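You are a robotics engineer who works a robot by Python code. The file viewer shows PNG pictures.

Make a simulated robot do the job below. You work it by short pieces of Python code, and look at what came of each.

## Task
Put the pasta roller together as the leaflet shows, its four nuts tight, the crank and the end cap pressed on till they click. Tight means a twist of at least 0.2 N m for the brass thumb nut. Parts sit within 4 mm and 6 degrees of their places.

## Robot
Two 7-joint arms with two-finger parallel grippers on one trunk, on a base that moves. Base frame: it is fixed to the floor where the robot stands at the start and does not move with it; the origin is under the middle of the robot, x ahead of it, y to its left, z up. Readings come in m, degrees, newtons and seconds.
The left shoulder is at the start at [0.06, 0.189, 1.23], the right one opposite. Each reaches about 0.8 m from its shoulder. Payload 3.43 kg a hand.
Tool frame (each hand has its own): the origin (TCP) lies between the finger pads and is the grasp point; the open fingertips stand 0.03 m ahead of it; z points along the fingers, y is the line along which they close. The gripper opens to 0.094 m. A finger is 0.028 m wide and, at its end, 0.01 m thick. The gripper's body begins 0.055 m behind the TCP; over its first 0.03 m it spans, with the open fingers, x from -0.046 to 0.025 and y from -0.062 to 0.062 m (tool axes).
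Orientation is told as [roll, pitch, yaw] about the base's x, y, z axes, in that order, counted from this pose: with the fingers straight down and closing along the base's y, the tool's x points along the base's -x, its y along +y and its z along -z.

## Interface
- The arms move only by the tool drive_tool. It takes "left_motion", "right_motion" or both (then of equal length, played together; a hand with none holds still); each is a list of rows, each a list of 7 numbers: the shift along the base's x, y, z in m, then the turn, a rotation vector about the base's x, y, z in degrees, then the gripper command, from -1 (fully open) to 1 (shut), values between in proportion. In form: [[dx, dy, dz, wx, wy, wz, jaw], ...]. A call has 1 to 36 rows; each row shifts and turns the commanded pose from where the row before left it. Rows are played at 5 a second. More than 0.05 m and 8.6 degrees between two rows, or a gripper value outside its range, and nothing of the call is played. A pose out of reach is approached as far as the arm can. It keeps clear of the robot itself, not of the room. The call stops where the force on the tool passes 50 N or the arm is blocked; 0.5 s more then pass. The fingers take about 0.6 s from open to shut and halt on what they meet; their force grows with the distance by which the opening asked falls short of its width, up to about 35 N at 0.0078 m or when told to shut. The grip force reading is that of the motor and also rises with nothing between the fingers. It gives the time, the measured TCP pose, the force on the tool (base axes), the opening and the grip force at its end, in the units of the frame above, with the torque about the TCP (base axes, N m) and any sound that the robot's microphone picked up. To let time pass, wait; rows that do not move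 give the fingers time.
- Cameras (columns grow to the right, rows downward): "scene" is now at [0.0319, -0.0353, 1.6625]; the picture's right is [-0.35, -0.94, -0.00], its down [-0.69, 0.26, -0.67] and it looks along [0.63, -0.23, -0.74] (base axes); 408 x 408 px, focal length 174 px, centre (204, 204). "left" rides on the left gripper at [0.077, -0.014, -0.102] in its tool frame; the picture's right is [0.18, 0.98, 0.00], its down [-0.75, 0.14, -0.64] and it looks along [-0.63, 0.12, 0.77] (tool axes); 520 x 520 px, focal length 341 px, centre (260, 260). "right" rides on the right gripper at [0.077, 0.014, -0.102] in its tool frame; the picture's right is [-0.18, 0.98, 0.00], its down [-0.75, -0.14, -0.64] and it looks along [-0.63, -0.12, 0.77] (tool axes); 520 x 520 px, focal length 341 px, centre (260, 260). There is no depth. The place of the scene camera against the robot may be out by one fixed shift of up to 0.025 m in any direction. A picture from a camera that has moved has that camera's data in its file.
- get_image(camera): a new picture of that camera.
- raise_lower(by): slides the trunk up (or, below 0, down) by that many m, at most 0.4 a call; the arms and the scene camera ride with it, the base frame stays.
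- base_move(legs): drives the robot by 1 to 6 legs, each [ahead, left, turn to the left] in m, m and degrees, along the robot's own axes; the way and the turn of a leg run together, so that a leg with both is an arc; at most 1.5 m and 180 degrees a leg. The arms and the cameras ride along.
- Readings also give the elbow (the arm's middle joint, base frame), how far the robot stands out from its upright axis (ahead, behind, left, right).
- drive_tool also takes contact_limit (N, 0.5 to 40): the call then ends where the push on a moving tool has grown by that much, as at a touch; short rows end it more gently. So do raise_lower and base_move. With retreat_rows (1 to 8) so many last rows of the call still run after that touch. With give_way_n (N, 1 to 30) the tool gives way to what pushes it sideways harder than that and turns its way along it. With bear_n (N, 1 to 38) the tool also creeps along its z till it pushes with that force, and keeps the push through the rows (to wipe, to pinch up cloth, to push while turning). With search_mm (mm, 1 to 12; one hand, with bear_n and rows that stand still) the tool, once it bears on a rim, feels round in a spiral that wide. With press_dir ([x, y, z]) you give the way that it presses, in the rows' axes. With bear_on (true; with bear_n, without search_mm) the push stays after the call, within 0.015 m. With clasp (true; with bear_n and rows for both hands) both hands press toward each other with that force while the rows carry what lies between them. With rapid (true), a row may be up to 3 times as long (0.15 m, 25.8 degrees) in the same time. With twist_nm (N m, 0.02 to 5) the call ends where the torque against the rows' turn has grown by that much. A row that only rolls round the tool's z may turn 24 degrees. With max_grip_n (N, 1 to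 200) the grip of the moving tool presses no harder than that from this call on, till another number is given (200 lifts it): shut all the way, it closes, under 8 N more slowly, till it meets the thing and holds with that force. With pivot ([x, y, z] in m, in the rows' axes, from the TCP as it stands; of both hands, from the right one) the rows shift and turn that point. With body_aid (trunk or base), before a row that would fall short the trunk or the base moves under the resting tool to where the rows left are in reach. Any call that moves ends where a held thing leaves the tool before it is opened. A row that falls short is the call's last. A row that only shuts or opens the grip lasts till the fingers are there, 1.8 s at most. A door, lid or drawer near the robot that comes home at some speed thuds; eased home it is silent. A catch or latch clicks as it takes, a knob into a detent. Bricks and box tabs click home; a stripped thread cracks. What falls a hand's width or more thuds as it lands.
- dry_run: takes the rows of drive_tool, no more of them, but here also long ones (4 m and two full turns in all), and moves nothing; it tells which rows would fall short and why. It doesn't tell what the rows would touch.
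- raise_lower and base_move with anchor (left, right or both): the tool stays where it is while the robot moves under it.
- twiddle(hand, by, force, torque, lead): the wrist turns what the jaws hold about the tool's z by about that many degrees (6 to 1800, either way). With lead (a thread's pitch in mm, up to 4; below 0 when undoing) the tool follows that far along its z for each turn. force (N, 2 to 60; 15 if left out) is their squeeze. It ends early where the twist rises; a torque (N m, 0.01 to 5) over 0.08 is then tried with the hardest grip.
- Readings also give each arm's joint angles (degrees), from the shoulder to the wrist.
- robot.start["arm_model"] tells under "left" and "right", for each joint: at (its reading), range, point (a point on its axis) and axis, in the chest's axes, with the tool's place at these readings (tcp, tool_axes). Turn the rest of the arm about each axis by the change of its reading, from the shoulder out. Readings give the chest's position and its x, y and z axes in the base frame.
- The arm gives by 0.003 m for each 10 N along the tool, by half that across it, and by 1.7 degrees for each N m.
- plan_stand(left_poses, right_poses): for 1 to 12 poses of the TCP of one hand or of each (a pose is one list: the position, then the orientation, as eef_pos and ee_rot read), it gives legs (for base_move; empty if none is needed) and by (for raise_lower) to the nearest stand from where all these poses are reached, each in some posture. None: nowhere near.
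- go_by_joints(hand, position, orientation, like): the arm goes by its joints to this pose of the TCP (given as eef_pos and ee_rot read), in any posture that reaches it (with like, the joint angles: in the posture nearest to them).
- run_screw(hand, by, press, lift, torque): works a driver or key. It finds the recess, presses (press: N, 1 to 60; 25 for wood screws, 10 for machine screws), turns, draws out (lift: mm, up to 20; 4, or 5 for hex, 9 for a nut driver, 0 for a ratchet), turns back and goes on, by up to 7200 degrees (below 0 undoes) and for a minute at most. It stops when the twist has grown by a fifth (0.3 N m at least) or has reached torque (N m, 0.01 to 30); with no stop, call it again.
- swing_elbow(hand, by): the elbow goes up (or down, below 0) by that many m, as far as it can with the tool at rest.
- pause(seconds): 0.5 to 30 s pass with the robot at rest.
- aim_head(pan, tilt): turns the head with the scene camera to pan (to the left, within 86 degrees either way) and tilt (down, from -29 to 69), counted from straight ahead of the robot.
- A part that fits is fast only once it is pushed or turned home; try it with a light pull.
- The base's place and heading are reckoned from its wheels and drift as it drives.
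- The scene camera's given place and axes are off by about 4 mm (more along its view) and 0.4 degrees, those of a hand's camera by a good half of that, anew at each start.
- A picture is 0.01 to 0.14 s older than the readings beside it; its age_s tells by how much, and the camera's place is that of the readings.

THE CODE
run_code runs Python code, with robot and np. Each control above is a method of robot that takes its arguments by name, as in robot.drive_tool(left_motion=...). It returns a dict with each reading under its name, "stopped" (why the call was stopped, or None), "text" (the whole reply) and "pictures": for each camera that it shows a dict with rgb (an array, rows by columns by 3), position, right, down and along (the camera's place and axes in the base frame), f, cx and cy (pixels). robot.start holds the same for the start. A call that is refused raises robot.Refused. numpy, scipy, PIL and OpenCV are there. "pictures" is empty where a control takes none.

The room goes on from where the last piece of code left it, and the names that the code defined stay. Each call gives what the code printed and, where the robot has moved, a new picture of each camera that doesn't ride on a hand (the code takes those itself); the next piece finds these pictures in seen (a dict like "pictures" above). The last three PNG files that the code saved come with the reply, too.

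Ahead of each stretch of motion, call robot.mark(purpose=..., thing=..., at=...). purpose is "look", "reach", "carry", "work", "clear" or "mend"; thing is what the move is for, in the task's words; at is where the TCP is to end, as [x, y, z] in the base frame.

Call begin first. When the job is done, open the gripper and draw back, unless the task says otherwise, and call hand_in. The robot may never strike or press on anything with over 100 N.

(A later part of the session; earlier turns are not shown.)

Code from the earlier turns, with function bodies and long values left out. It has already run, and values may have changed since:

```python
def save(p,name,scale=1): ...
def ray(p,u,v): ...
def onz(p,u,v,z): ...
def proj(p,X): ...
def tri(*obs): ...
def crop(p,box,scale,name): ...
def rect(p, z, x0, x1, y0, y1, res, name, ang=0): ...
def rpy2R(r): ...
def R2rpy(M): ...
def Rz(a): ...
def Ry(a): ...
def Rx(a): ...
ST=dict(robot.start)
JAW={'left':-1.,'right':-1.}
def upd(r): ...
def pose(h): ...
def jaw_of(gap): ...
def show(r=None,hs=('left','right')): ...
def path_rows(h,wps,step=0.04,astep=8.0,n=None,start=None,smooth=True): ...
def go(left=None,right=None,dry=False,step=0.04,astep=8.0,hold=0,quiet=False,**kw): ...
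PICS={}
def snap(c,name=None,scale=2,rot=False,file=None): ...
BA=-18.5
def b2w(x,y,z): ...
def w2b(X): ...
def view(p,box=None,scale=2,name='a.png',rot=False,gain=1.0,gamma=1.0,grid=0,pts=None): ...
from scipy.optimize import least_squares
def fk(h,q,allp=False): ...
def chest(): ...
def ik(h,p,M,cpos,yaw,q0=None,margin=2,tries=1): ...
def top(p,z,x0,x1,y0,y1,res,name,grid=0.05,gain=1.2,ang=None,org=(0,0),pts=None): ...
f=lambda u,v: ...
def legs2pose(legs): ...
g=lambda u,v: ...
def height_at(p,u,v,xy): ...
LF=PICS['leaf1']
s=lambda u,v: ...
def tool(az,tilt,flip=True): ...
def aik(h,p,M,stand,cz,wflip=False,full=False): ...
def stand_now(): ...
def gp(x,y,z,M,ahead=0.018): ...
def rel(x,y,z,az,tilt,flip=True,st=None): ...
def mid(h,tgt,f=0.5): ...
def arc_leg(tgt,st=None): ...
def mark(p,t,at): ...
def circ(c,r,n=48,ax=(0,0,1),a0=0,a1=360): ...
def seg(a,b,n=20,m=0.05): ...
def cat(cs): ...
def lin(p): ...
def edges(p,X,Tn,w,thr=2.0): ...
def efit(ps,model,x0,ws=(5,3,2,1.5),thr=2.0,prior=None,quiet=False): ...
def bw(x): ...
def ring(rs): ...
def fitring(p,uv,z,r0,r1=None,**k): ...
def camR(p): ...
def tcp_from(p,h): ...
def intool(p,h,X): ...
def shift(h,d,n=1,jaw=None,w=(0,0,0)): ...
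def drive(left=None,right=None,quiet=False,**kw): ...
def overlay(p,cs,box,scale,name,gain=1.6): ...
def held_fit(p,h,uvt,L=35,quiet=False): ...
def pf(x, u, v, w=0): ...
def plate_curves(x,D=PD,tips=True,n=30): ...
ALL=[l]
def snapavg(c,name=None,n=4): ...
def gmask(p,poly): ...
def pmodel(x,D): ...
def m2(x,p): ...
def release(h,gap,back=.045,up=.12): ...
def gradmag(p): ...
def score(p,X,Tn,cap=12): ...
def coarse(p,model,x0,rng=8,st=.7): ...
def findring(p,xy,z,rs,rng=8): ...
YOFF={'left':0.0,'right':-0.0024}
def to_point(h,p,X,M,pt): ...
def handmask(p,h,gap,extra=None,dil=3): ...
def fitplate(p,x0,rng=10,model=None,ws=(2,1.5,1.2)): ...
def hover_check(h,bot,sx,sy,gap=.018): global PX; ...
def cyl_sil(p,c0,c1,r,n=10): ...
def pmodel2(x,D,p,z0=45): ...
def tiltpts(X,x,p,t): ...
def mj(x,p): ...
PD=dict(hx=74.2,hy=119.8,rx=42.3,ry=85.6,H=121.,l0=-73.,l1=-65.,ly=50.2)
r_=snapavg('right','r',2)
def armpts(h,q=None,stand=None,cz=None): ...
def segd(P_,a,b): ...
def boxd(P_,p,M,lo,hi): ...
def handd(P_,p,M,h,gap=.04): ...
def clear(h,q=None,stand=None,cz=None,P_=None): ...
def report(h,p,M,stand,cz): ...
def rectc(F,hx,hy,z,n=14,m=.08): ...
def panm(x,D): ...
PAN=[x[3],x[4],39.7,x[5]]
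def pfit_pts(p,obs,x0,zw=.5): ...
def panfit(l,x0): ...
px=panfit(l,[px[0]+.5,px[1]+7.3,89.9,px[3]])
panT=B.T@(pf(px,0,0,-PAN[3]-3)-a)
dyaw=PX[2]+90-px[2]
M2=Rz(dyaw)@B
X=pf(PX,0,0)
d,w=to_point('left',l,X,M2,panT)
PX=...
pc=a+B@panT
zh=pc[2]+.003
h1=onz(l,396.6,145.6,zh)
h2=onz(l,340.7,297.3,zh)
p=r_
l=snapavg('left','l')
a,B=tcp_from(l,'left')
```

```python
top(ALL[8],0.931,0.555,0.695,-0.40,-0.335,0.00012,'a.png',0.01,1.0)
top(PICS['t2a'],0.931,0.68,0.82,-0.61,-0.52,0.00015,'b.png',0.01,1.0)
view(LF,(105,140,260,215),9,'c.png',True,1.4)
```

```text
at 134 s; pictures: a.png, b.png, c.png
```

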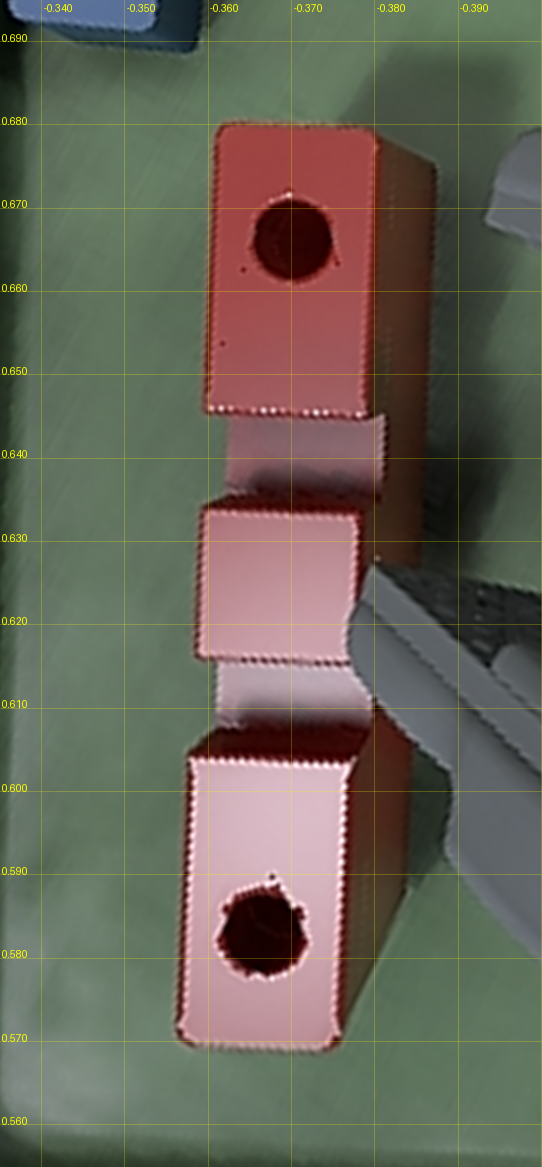

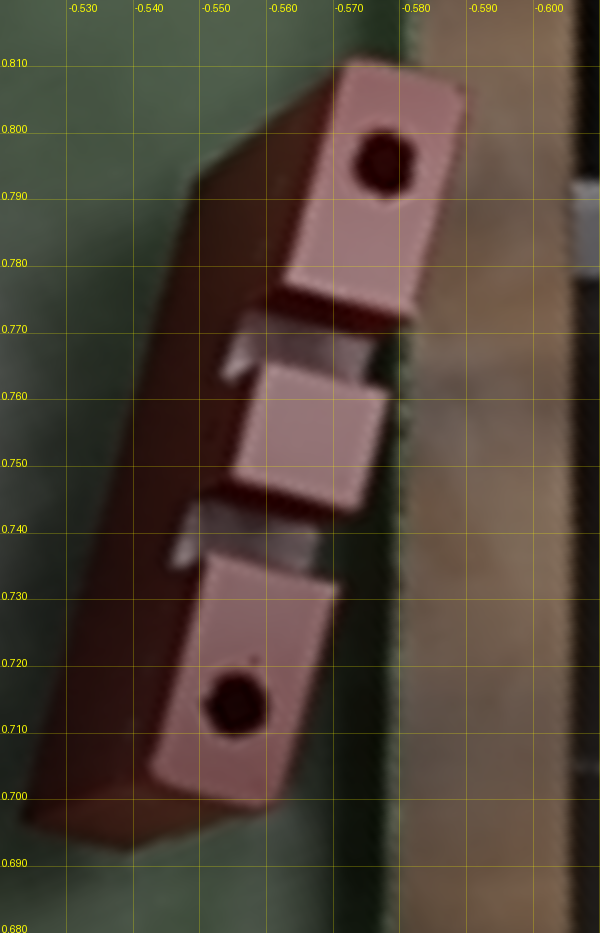

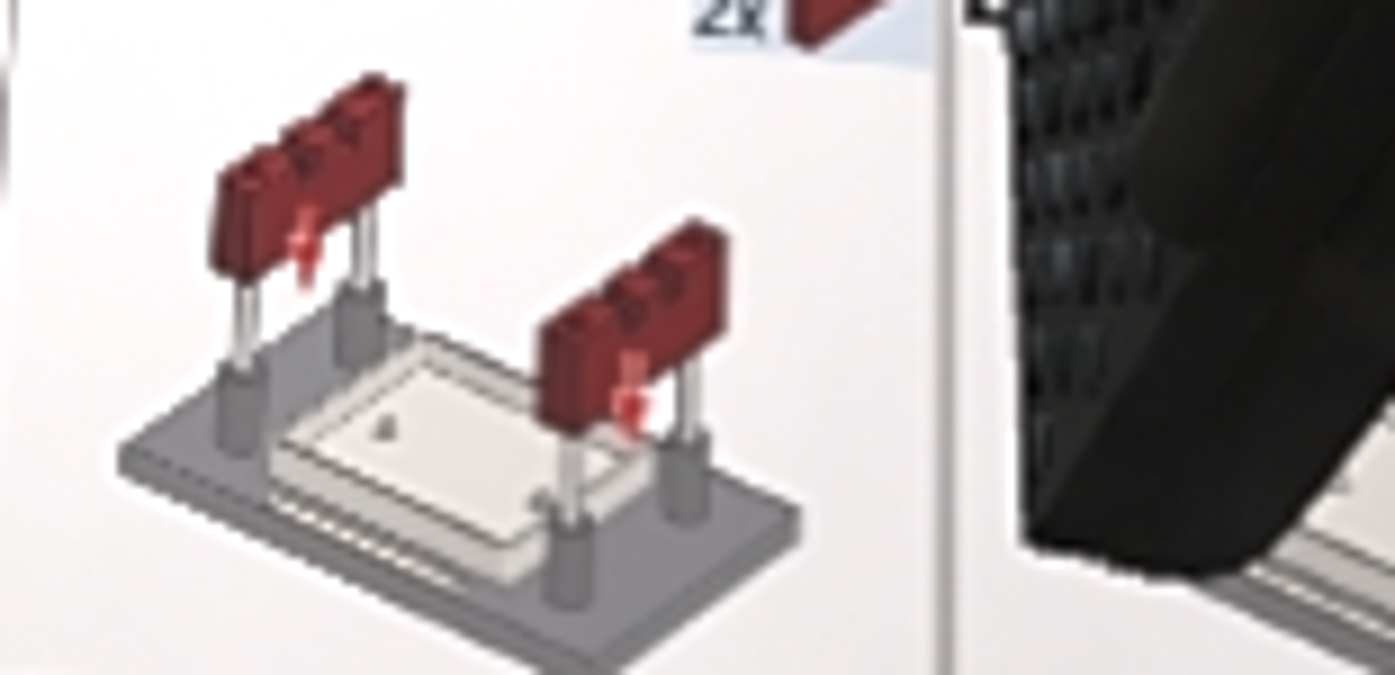

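```python
tl=rel(.42,.15,1.24,0,12,False);tr=rel(.45,-.12,1.24,0,20,False)
print(aik('left',*tl,stand_now(),1.3),aik('right',*tr,stand_now(),1.3))
pl_,Ml_=pose('left')
wl=[(pl_+[0,0,.14],None),(b2w(.68,.40,1.17),tool(105,10)),(tl[0],tl[1],jaw_of(.038))];wr=[(tr[0],tr[1],jaw_of(.038))]
JAW['left']=jaw_of(.02)
r=go(left=wl,right=wr,dry=True)
if 'every row' in r['text']:
    mark('clear','pan',tl[0])
    drive(left=shift('left',[0,0,0],1,jaw_of(.02)),quiet=True)
    go(left=wl,right=wr)
    s_=snapavg('scene','s',2);view(s_,(0,230,120,350),6,'a.png',False,1.5)
```

```text
(20.9, array([ -7.,  14.,  -2., 123.,  -3.,  34.,   9.])) (26.9, array([-12.,   9.,  10., 115.,  -9.,  27.,  20.]))
19 rows; every row is in reach
t 140.0 stopped: None
  left [ 0.5746 -0.0793  1.2388] [  0.1 -12.1 -44. ] F [0.1, 0.4, 1.0] T [-0.04, -0.02, 0.02] gap 0.0376 gf 0.0 q [-7.0, 8.3, 8.8, 117.1, -2.8, 33.9, 9.1]
  right [ 0.4072 -0.2941  1.2387] [ -0.2 -19.8 -43.8] F [-0.5, 0.5, 0.0] T [-0.01, -0.02, -0.01] gap 0.0378 gf 0.0 q [-12.3, 6.2, 16.3, 111.8, -9.9, 26.5, 20.6]
  > left joints allow a turn about the tool's z of: [180.0, -160.0]
  > right joints allow a turn about the tool's z of: [150.0, -190.0]
  > stops so far: 2
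at 140 s; pictures: scene, a.png
```

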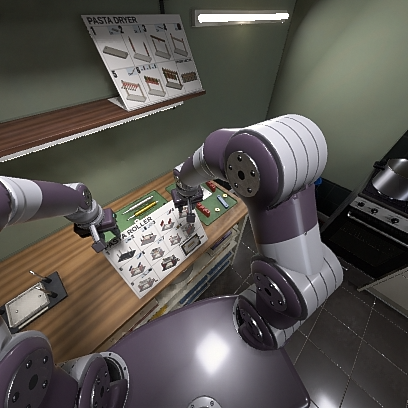

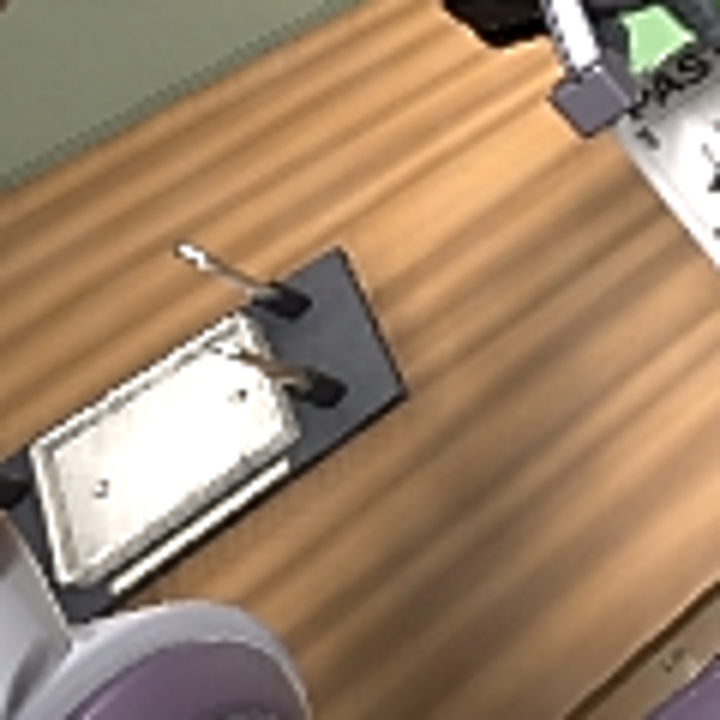

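```python
mark('reach','red blocks',b2w(.625,-.368,.94))
r=upd(robot.base_move(legs=[arc_leg((.15,-.5,0))]));print(r['stopped'],stand_now())
ML=tool(-2.3,12,False);MR=tool(-15,20,False)
hl=gp(.625,-.368,.97,ML,.03);hr=gp(.753,-.565,.97,MR,.03)
report('left',hl-[0,0,.06],ML,stand_now(),1.3);report('right',hr-[0,0,.06],MR,stand_now(),1.3)
wl=[(hl+[0,0,.1],ML),(hl,ML)];wr=[(hr+[0,0,.1],MR),(hr,MR)]
r=go(left=wl+[(hl-[0,0,.06],ML)],right=wr+[(hr-[0,0,.06],MR)],dry=True)
if 'every row' in r['text'] and stand_now()[1]<-.47:
    go(left=wl,right=wr,hold=1);print(clear('left'))
    l=snapavg('left','l');r_=snapavg('right','r');view(l,(60,0,460,330),2.5,'a.png',False,1.4,grid=20);view(r_,(60,0,460,330),2.5,'b.png',False,1.2,grid=20)
```

```text
None (np.float64(0.1505319298450617), np.float64(-0.5078809487440156), 1.3999999999999986)
left slope 55 .. 81 clear 0.058 .. 0.058 best (53.9, array([ -9.,  50.,  29.,  89., -87.,   1.,  93.])) {'fing': np.float64(0.086), 'body': np.float64(0.041), 'cam': np.float64(0.092)}
right slope 37 .. 59 clear 0.24 .. 0.24 best (36.1, array([-17.,  71.,  10.,  67., -36.,  18.,  66.])) {'fing': np.float64(0.304), 'body': np.float64(0.243), 'cam': np.float64(0.24)}
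11 rows; every row is in reach
t 146.9 stopped: None
  left [ 0.4726 -0.5462  0.9981] [  0.  -12.2 -20.7] F [-0.2, -0.1, -0.1] T [0.02, 0.02, -0.02] gap 0.0376 gf 0.1 q [-8.8, 40.5, 29.0, 95.0, -16.9, 3.6, 22.0]
  right [ 0.5266 -0.7668  0.9968] [  0.  -20.  -33.4] F [0.0, -0.3, 0.8] T [-0.02, -0.01, 0.02] gap 0.0378 gf 0.2 q [-17.2, 56.9, 21.2, 66.2, -30.8, 21.5, 60.8]
  > left joints allow a turn about the tool's z of: [310.0, -160.0]
  > right joints allow a turn about the tool's z of: [120.0, -230.0]
  > stops so far: 2
[np.float64(0.36), np.float64(0.293), np.float64(0.218), np.float64(0.082), np.float64(0.06)]
at 147 s; pictures: scene, a.png, b.png
```

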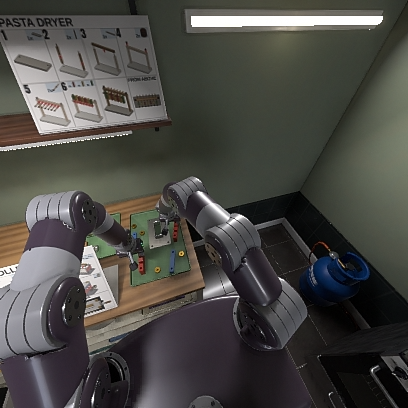

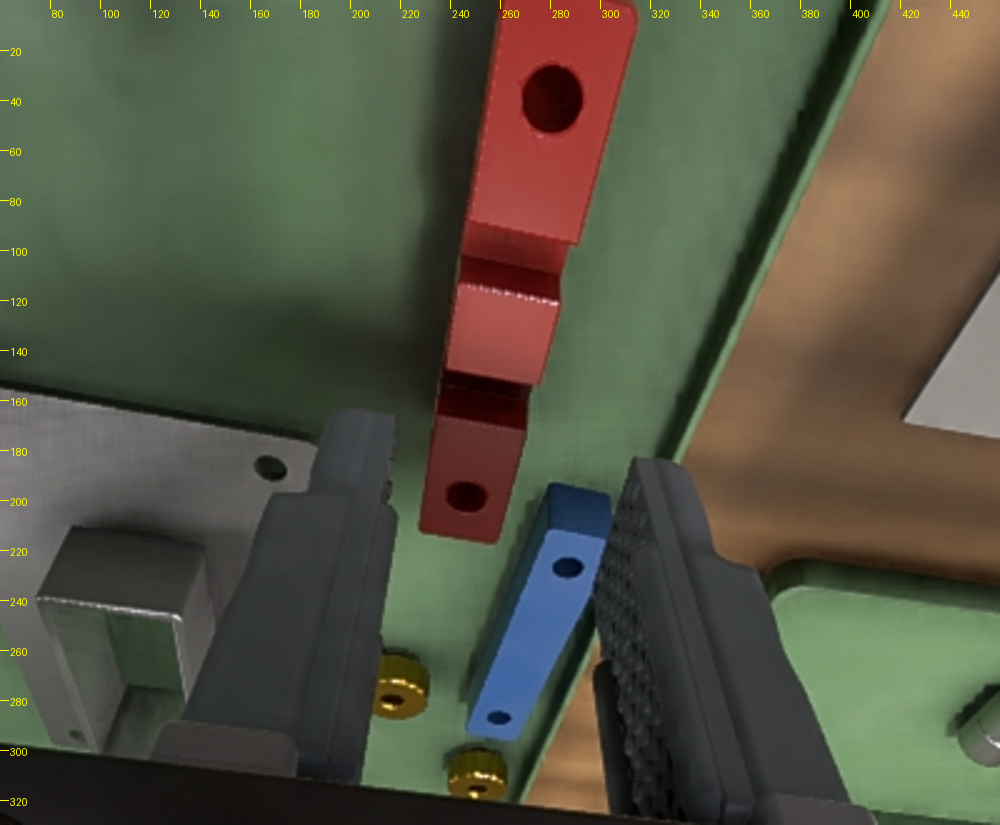

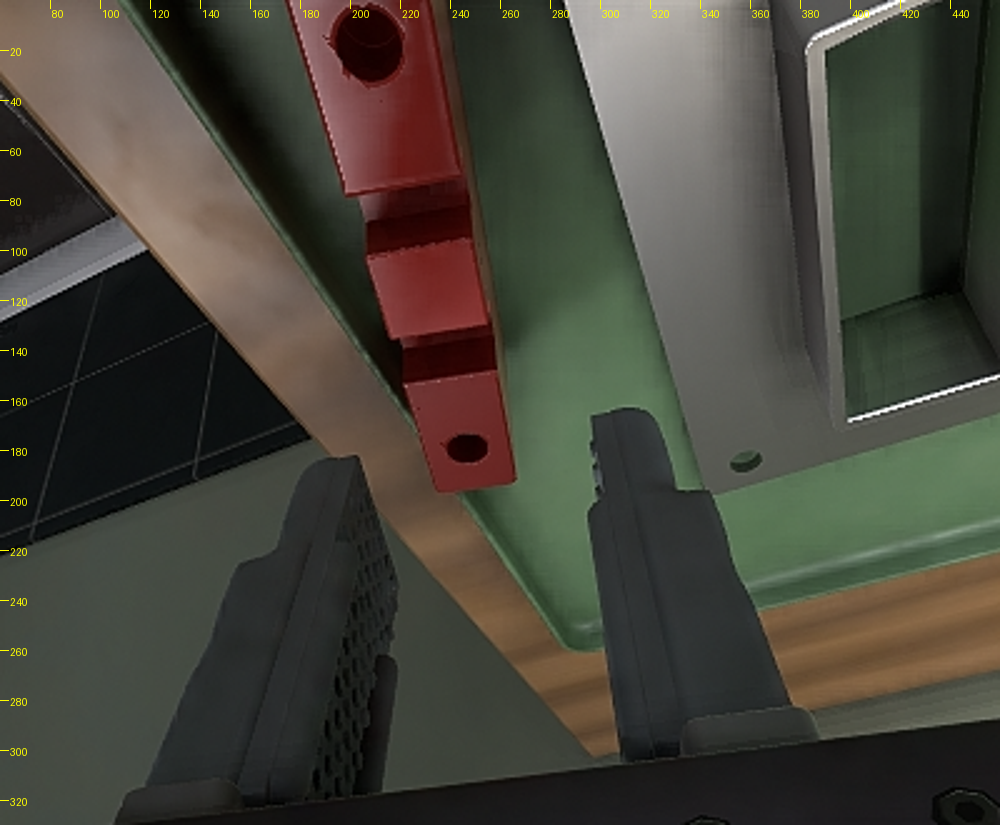

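```python
def blockm(x,hs=42.3,hw=10.,red=True,hl=56.):
    F=lambda u,v,w=0:pf(x,u,v,w);cs=[circ(F(s*hs,0),.00485,24) for s in(-1,1)]
    sp=[(-hl+3,-22),(-8,8),(22,hl-3)] if red else [(-hl+3,hl-3)]
    for a,b in sp:
        for s in(-1,1): cs.append(seg(F(a,s*hw),F(b,s*hw),8 if red else 24))
    if red:
        for u in(-21,-9,9,21): cs.append(seg(F(u,-hw),F(u,hw),5,.15))
    for u in(-hl,hl): cs.append(seg(F(u,-hw),F(u,hw),5,.2))
    return cat(cs)
def blockfit(p,uv_near,uv_far,z,red=True,hw=10.,hs=42.3):
    def fr(x): return np.r_[proj(p,pf(x,-hs,0))-uv_near,proj(p,pf(x,hs,0))-uv_far]
    a=w2b(onz(p,*uv_near,z))*1000;b=w2b(onz(p,*uv_far,z))*1000
    x=least_squares(fr,[(a[0]+b[0])/2,(a[1]+b[1])/2,np.degrees(np.arctan2(b[1]-a[1],b[0]-a[0])),z*1000]).x;print('   holes',x.round(2))
    return efit(p,lambda x,p:blockm(x,hs,hw,red),x,ws=(2,1.5))
handmask(l,'left',.038);handmask(r_,'right',.038)
xl=blockfit(l,(280.7,39),(246.3,198.3),.928);xr=blockfit(r_,(207.3,17.5),(246.5,179),.928)
overlay(l,blockm(xl),(200,0,340,230),4,'a.png',1.4);overlay(r_,blockm(xr),(150,0,290,230),4,'b.png',1.4)
```

```text
holes [ 618.33 -369.46   -2.93  929.94]
   fit [ 618.58 -369.23   -2.9   930.12] n 122 / 126 inl 108 med 0.2
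   holes [ 736.1  -566.46  -17.06  925.76]
   fit [ 736.3  -566.22  -16.97  926.11] n 118 / 126 inl 95 med 0.28
at 147 s; pictures: a.png, b.png
```

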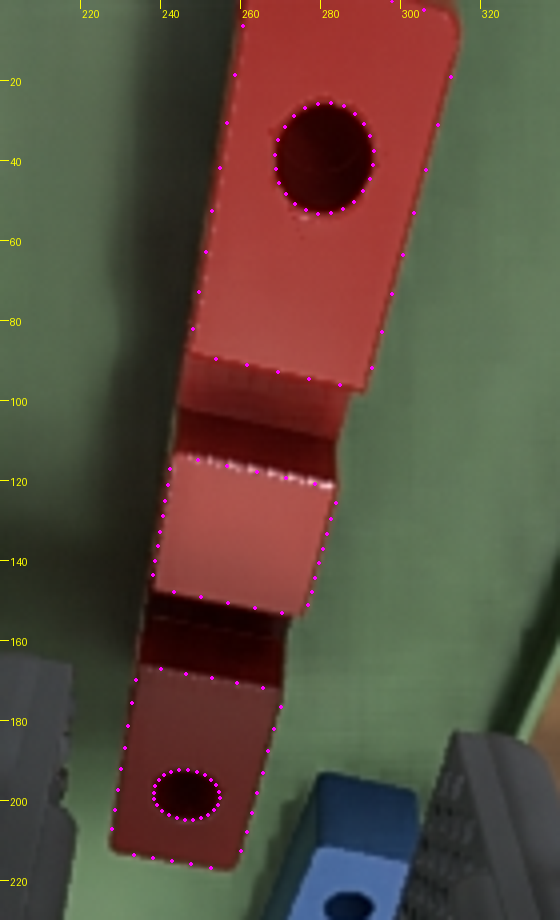

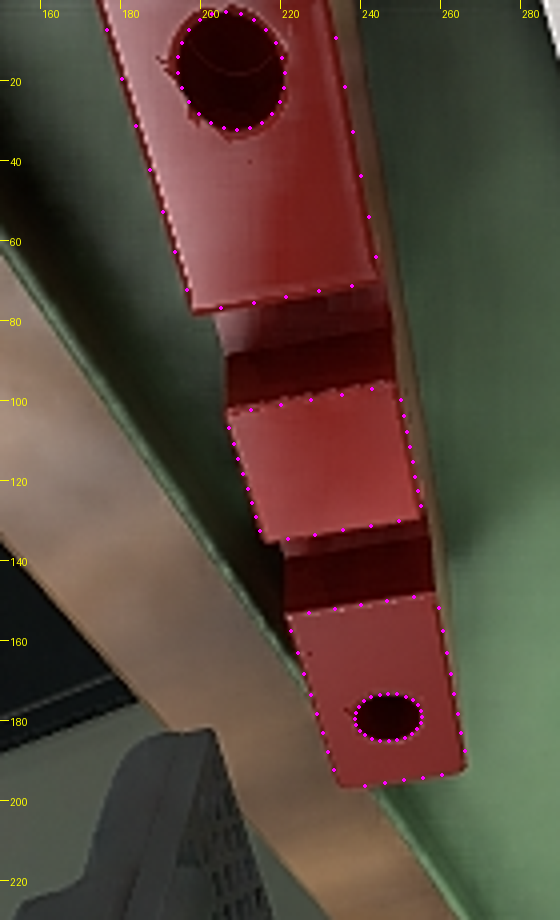

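```python
ML=tool(xl[2],12,False);MR=tool(xr[2],20,False)
dl,wl=to_point('left',l,pf(xl,2,0,-20),ML,(0,0,.03));dr,wr=to_point('right',r_,pf(xr,3,0,-20),MR,(0,YOFF['right'],.03));print(dl,dr,wl,wr)
mark('reach','red blocks',pose('left')[0]+dl)
drive(left=shift('left',dl+[0,0,.032],2,w=wl)+shift('left',[0,0,-.032],2)+shift('left',[0,0,0]),right=shift('right',dr+[0,0,.032],2,w=wr)+shift('right',[0,0,-.032],2))
l=snapavg('left','l');r_=snapavg('right','r');handmask(l,'left',.038);handmask(r_,'right',.038)
xl=efit(l,lambda x,p:blockm(x),xl,ws=(8,5,3,2,1.5));xr=efit(r_,lambda x,p:blockm(x),xr,ws=(8,5,3,2,1.5))
tl_=intool(l,'left',pf(xl,2,0,-20));tr_=intool(r_,'right',pf(xr,3,0,-20));print(tl_*1000,tr_*1000)
overlay(l,blockm(xl),(170,40,370,320),3,'a.png',1.4);overlay(r_,blockm(xr),(150,40,350,320),3,'b.png',1.4)
```

```text
[-0.0085  0.0003 -0.0585] [-0.0136  0.0015 -0.0625] [ 0.1649  0.0692 -0.5964] [-0.1348 -0.13   -2.1672]
t 148.2 stopped: None
  left [ 0.4653 -0.5438  0.9406] [ -0.1 -11.9 -21.2] F [-0.3, 0.3, -0.8] T [0.01, 0.02, 0.01] gap 0.0376 gf 0.0 q [-9.1, 40.4, 48.2, 77.3, -24.9, 2.3, 29.8]
  right [ 0.5128 -0.7679  0.9347] [ -0.1 -20.3 -35.7] F [0.5, -0.3, -0.4] T [0.04, -0.03, 0.01] gap 0.0378 gf 0.0 q [-17.6, 62.8, 27.5, 59.2, -41.1, 18.2, 74.0]
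  > left joints allow a turn about the tool's z of: [340.0, -160.0]
  > right joints allow a turn about the tool's z of: [110.0, -250.0]
  > stops so far: 2
   fit [ 617.98 -368.95   -2.81  930.48] n 121 / 126 inl 95 med 0.28
   fit [ 736.31 -565.35  -16.98  927.61] n 119 / 126 inl 100 med 0.3
[-0.2149 -0.7601 31.2801] [-0.753   0.0999 28.5651]
at 148 s; pictures: scene, a.png, b.png
```

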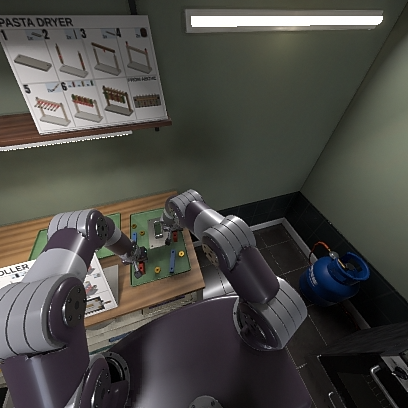

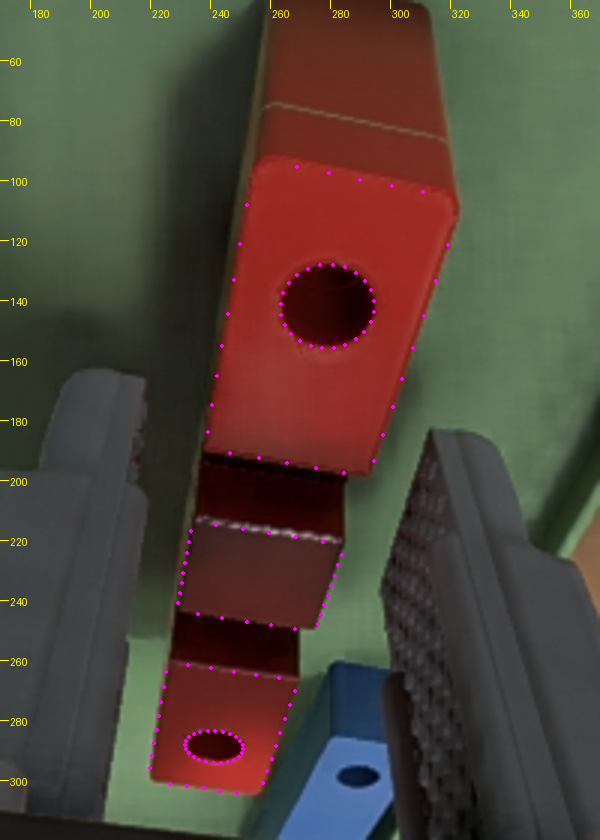

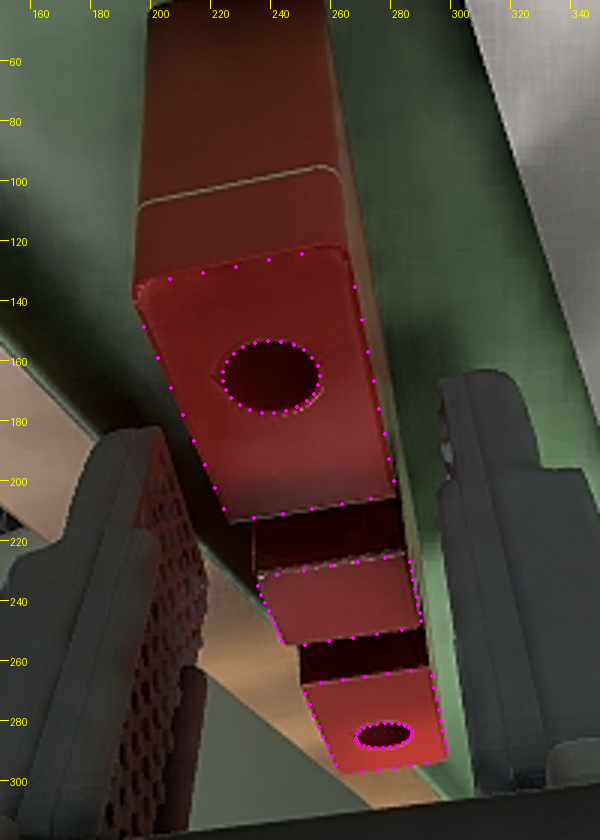

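```python
drive(left=shift('left',ML[:,1]*tl_[1])+shift('left',[0,0,0],1,1),right=shift('right',MR[:,1]*(tr_[1]-YOFF['right']))+shift('right',[0,0,0],1,1))
tl=rel(.42,.19,1.245,0,12,False);tr=rel(.43,-.10,1.245,0,20,False)
pl_,Ml_=pose('left');pr_,Mr_=pose('right')
wl=[(pl_+[0,0,.06],None),(b2w(.59,-.365,1.2),None),tl];wr=[(pr_+[0,0,.06],None),tr]
r=go(left=wl,right=wr,dry=True)
if 'every row' in r['text'] and .015<ST['left_finger_gap']<.022 and .015<ST['right_finger_gap']<.022:
    mark('carry','red blocks',b2w(.778,.58,.985))
    go(left=wl,right=wr,quiet=True)
    r=upd(robot.base_move(legs=[arc_leg((.175,.325,0))]));show(r);print(stand_now())
    l=snapavg('left','l');r_=snapavg('right','r');view(l,(0,0,520,330),2.5,'a.png',False,1.6,grid=20);view(r_,(0,0,520,330),2,'b.png',False,1.2,grid=20)
```

```text
t 148.9 stopped: None
  left [ 0.4643 -0.5464  0.9404] [ -0.1 -11.9 -21.2] F [-0.4, 0.0, 0.2] T [0.03, 0.04, -0.01] gap 0.0198 gf 34.6 q [-9.3, 40.5, 48.0, 77.3, -24.8, 2.4, 29.9]
  right [ 0.515  -0.7653  0.934 ] [ -0.1 -20.2 -35.7] F [0.4, 0.2, -0.2] T [0.04, -0.01, -0.03] gap 0.0197 gf 35.4 q [-17.9, 63.5, 26.7, 58.9, -40.0, 18.7, 73.2]
  > left joints allow a turn about the tool's z of: [340.0, -160.0]
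  > right joints allow a turn about the tool's z of: [110.0, -250.0]
  > stops so far: 2
10 rows; every row is in reach
t 157.2 stopped: None
  left [0.7185 0.2862 1.2459] [  0.  -12.1 -19.3] F [-0.3, -0.5, -3.7] T [0.03, 0.03, -0.02] gap 0.0198 gf 35.0 q [0.2, 5.4, 10.7, 118.5, 0.0, 33.2, -0.3]
  right [0.6373 0.0127 1.2487] [ -0.3 -19.9 -18.9] F [0.4, 0.5, -1.2] T [-0.01, 0.0, 0.01] gap 0.0197 gf 35.1 q [-17.6, -1.7, 24.3, 110.6, -13.0, 28.3, 27.9]
  > stops so far: 2
(np.float64(0.17287272497451583), np.float64(0.3144003832056911), -0.6000000000000014)
at 157 s; pictures: scene, a.png, b.png
```

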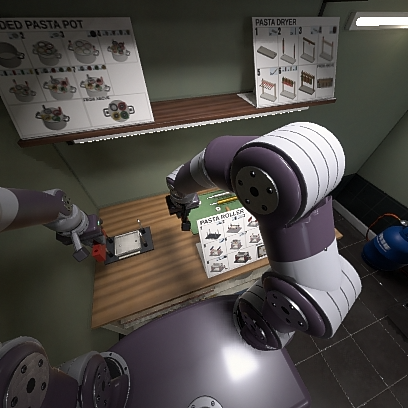

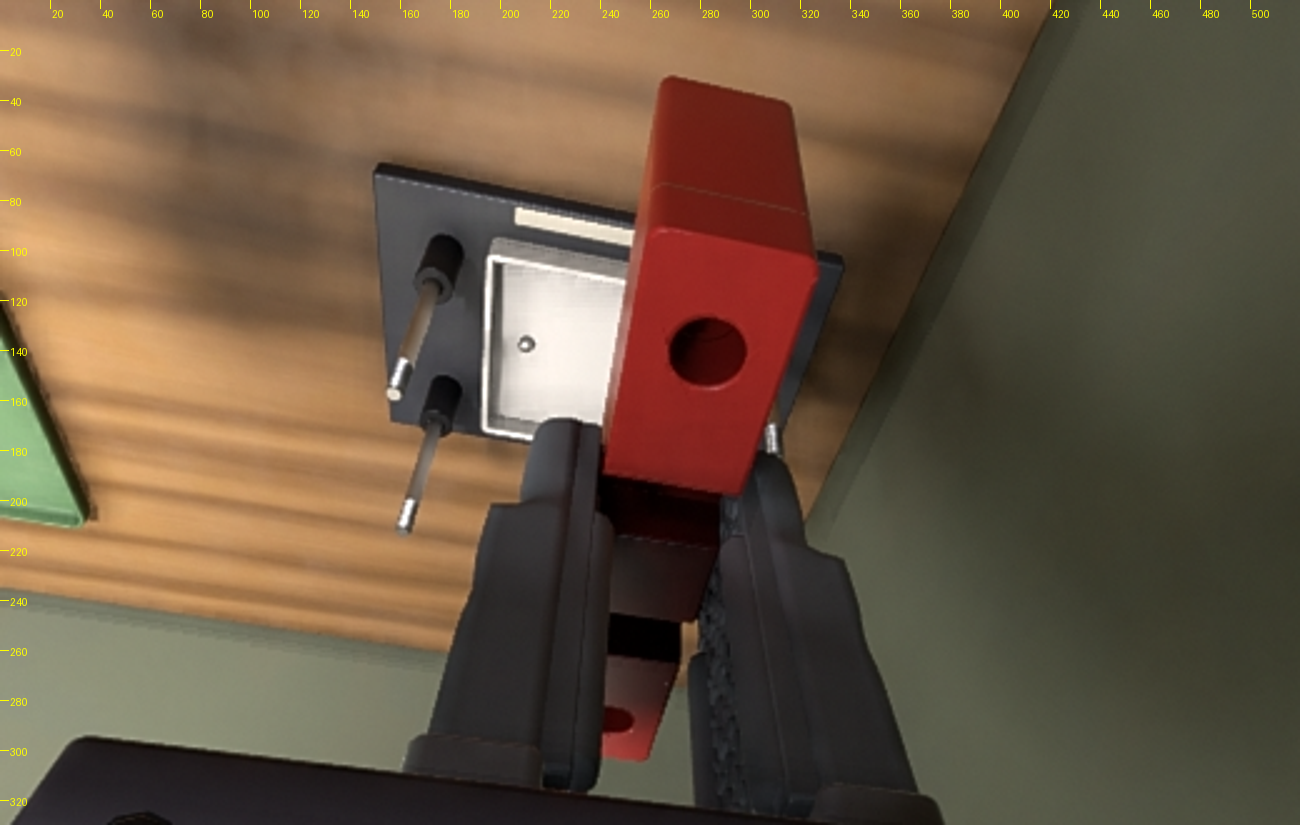

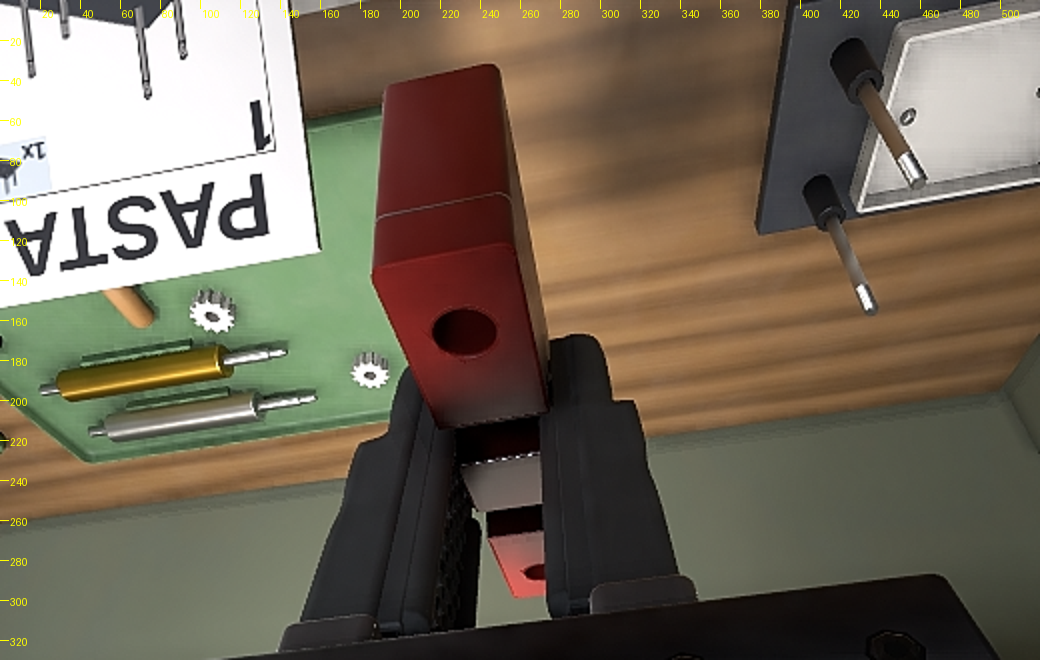

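```python
def frame(x):  # x=(cx,cy,yaw,z,pitch,roll) bench mm/deg -> origin,R
    return bw([x[0],x[1],x[3]]),Rz(BA+x[2])@Ry(x[4])@Rx(x[5] if len(x)>5 else 0)
def xf(c,o,Q): return c[0]@Q.T+o,c[1]@Q.T
def local_block(H,red=True,hw=10.,hl=56.,hs=42.3):
    m=lambda *a:np.array(a)/1000;cs=[circ(m(s*hs,0,0),.00485,24) for s in(-1,1)]
    for a,b in ([(-hl+3,-22),(-8,8),(22,hl-3)] if red else [(-hl+3,hl-3)]):
        for s in(-1,1): cs.append(seg(m(a,s*hw,0),m(b,s*hw,0),8 if red else 24))
    if red:
        for u in(-21,-9,9,21): cs.append(seg(m(u,-hw,0),m(u,hw,0),5,.15))
    for u in(-hl,hl): cs.append(seg(m(u,-hw,0),m(u,hw,0),5,.2))
    cs.append(seg(m(-hl,-hw,-H),m(-hl,hw,-H),10,.2))
    return cat(cs)
def heldblock(p,h,t0,H,red=True,gap=.02,**k):
    a,B=tcp_from(p,h);c=w2b(a+B@np.array(t0))*1000;yaw=np.degrees(np.arctan2(*w2b(B[:,1])[[1,0]]))-90
    handmask(p,h,gap,dil=1)
    m=lambda x,p:xf(local_block(x[5],red,**k),*frame(x[:5]))
    x=efit(p,m,[c[0],c[1],yaw,c[2],0,H],ws=(6,4,2,1.5,1.2))
    o,Q=frame(x[:5]);return B.T@(o-a),B.T@Q,x[5],m(x,p)
tL,QL,HL,cl=heldblock(l,'left',np.array([0,0,.0313])+tcp_from(l,'left')[1].T@b2w(-.002,0,.02),42)
tR,QR,HR,cr=heldblock(r_,'right',np.array([-.0008,-.0024,.0286])+tcp_from(r_,'right')[1].T@b2w(-.003,0,.02),42)
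print(tL*1000,tR*1000)
def pmodel3(x,p,z0=45,rods=((-1,-1),(-1,1),(1,-1),(1,1)),D=PD):
    cs=[];hx,hy=D['hx'],D['hy'];c=[(-hx,-hy),(-hx,hy),(hx,hy),(hx,-hy)];cp=Rz(-PX[2])@(w2b(p['position'])*1000-np.array([PX[0],PX[1],0]))
    for i,hid in enumerate((cp[0]<-hx,cp[1]>hy,cp[0]>hx,cp[1]<-hy)):
        if not hid: cs.append(seg(pf(x,*c[i]),pf(x,*c[(i+1)%4]),16))
    c=[(D['l0'],-D['ly']),(D['l0'],D['ly']),(D['l1'],D['ly']),(D['l1'],-D['ly'])]
    for i in range(4): cs.append(seg(pf(x,*c[i],.3),pf(x,*c[(i+1)%4],.3),(12,4,12,4)[i],.15))
    for a,b in rods:
        cs.append(circ(pf(x,a*D['rx'],b*D['ry'],D['H']),.0031,16))
        cs+=cyl_sil(p,pf(x,a*D['rx'],b*D['ry'],z0),pf(x,a*D['rx'],b*D['ry'],D['H']-3),.004,10)
    return cat(cs)
def boxpts(p,h,t,Q,H,hw=.010,hl=.056):
    a,B=tcp_from(p,h);return np.array([a+B@(t+Q@np.array([u,v,w])) for u in(-hl,hl) for v in(-hw,hw) for w in(0,-H/1000)])
PX=pfit_pts(l,[((-42.3,-85.6,121),(157.3,157.3)),((42.3,-85.6,121),(161.3,210.7)),((-73,-50.2,.3),(206.3,82.5)),((-74.2,119.8,0),(337.5,106.5)),((74.2,-119.8,0),(156,168.5))],[778,494,0,897])
handmask(l,'left',.02,boxpts(l,'left',tL,QL,HL));PX=efit(l,pmodel3,PX,ws=(2,1.5),prior=[0,0,0,.3])
overlay(l,cat([cl,pmodel3(PX,l)]),(130,20,360,320),4,'a.png',1.6);overlay(r_,cr,(160,20,330,320),3,'b.png',1.6)
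```

```text
fit [ 595.97  501.97   -0.71 1233.76    0.01   46.21] n 84 / 136 inl 79 med 0.21
   fit [ 606.02  212.89   -0.89 1242.57    0.36   45.27] n 80 / 136 inl 76 med 0.21
[-1.8179  0.3575 11.4144] [-4.2    -2.7203  8.0096]
   pts fit [775.83 489.12  -0.34 895.73] res [-0.5 -1.1 -0.3  1.2  0.  -0.3  0.3  0.5  0.7  0.3 -0.6]
   fit [777.91 488.93  -0.34 894.7 ] n 118 / 224 inl 81 med 0.41
at 157 s; pictures: a.png, b.png
```

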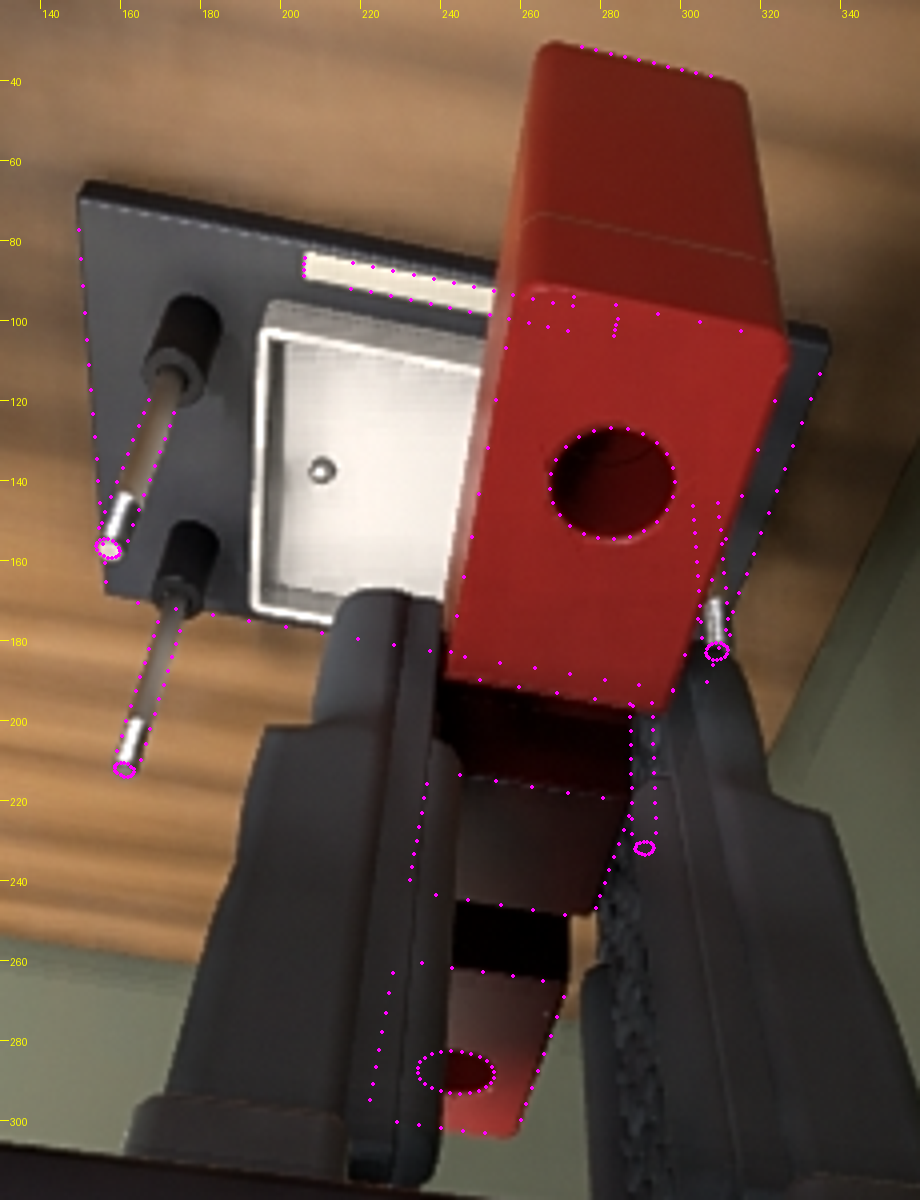

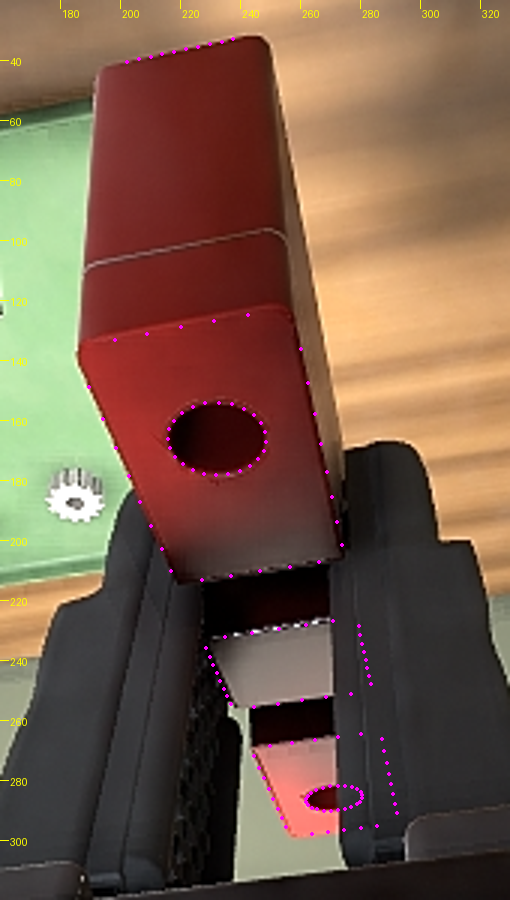

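```python
def block_target(h,p,t,Q,H,sy,dz,dy=0,dx=0):
    M=Rz(BA+PX[2])@Q.T;return to_point(h,p,pf(PX,dx,sy*PD['ry']+dy,PD['H']+dz+H),M,t)+(M,)
d,w,ML=block_target('left',l,tL,QL,45,1,16,-26)
tgt=pose('left')[0]+d;print(w2b(tgt),R2rpy(ML))
r=go(left=[(tgt+b2w(-.03,-.02,.04),ML),(tgt,ML),(tgt+b2w(0,.026,0),ML),(tgt+b2w(0,.026,-.10),ML)],dry=True)
if 'every row' in r['text']:
    mark('carry','red block',tgt+b2w(0,.026,-.10))
    go(left=[(tgt+b2w(-.03,-.02,.04),ML),(tgt,ML)],hold=2)
    l=snapavg('left','l');handmask(l,'left',.02,boxpts(l,'left',tL,QL,45))
    overlay(l,pmodel3(PX,l),(0,0,440,330),3,'a.png',1.8)
```

```text
[0.7729 0.5459 1.0888] [ -0.0197 -12.1868 -18.8765]
11 rows; every row is in reach
t 159.8 stopped: None
  left [0.9078 0.271  1.0851] [  0.2 -12.3 -18.7] F [-0.3, -1.3, -2.5] T [0.0, 0.0, -0.03] gap 0.0198 gf 34.9 q [5.5, 50.8, 8.9, 75.1, 1.5, 32.9, -6.2]
  > left joints allow a turn about the tool's z of: [160.0, -180.0]
  > stops so far: 2
at 160 s; pictures: scene, a.png
```

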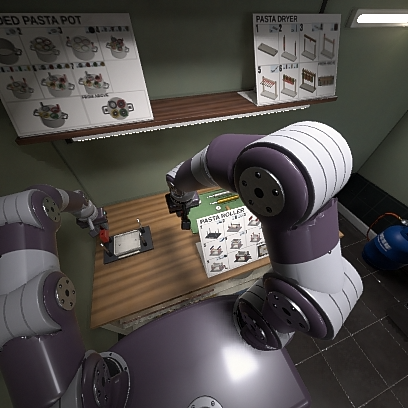

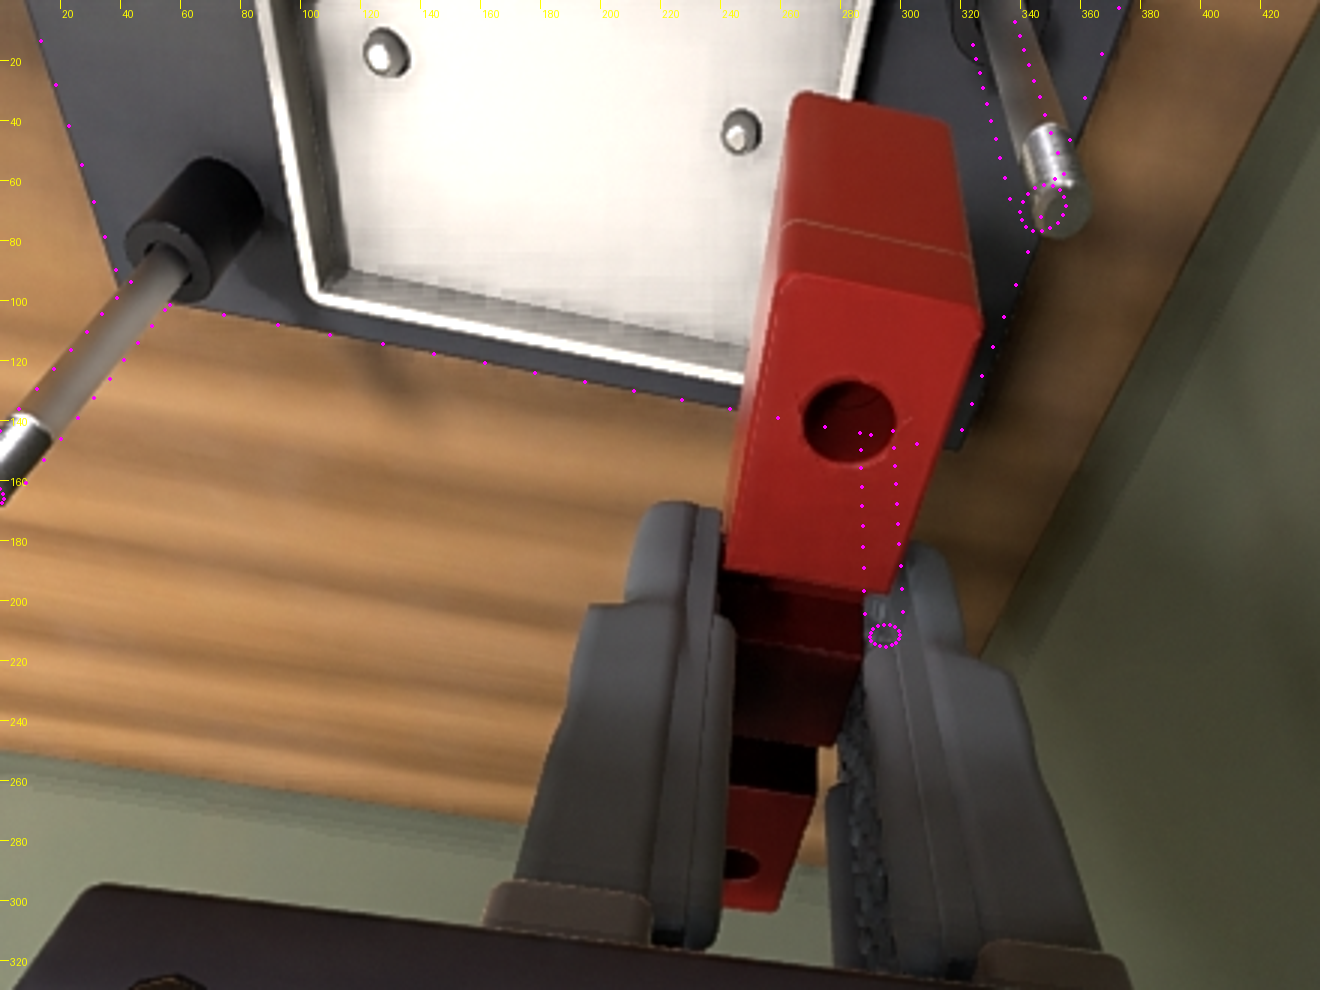

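```python
PX=pfit_pts(l,[((-42.3,85.6,121),(353,70.5)),((0,-40,8.5),(126.5,18.7)),((0,40,8.5),(245.7,45.3)),((74.2,119.8,0),(319.7,150.5))],PX,.1)
PX2=efit(l,pmodel3,PX,ws=(2,1.5),prior=[0,0,0,.1])
overlay(l,pmodel3(PX2,l),(0,0,400,200),3.6,'a.png',1.8)
view(l,(320,30,380,90),12,'b.png',False,2.2,grid=10,pts=pmodel3(PX2,l)[0])
for q in(PX,PX2):
    print(w2b(to_point('left',l,pf(q,0,PD['ry'],PD['H']+45),Rz(BA+q[2])@QL.T,tL)[0])*1000,to_point('left',l,pf(q,0,PD['ry'],PD['H']+45),Rz(BA+q[2])@QL.T,tL)[1])
```

```text
pts fit [775.5  490.07  -1.04 897.15] res [ 0.4 -0.9  0.3  0.  -0.4  1.1 -0.8  0.6  0.2]
   fit [775.72 490.28  -0.43 898.41] n 70 / 224 inl 59 med 0.19
[ -3.1073  29.0637 -11.5259] [-0.2622  0.1122 -0.877 ]
[ -3.7977  29.2406 -10.2689] [-0.2628  0.1108 -0.2657]
at 160 s; pictures: a.png, b.png
```

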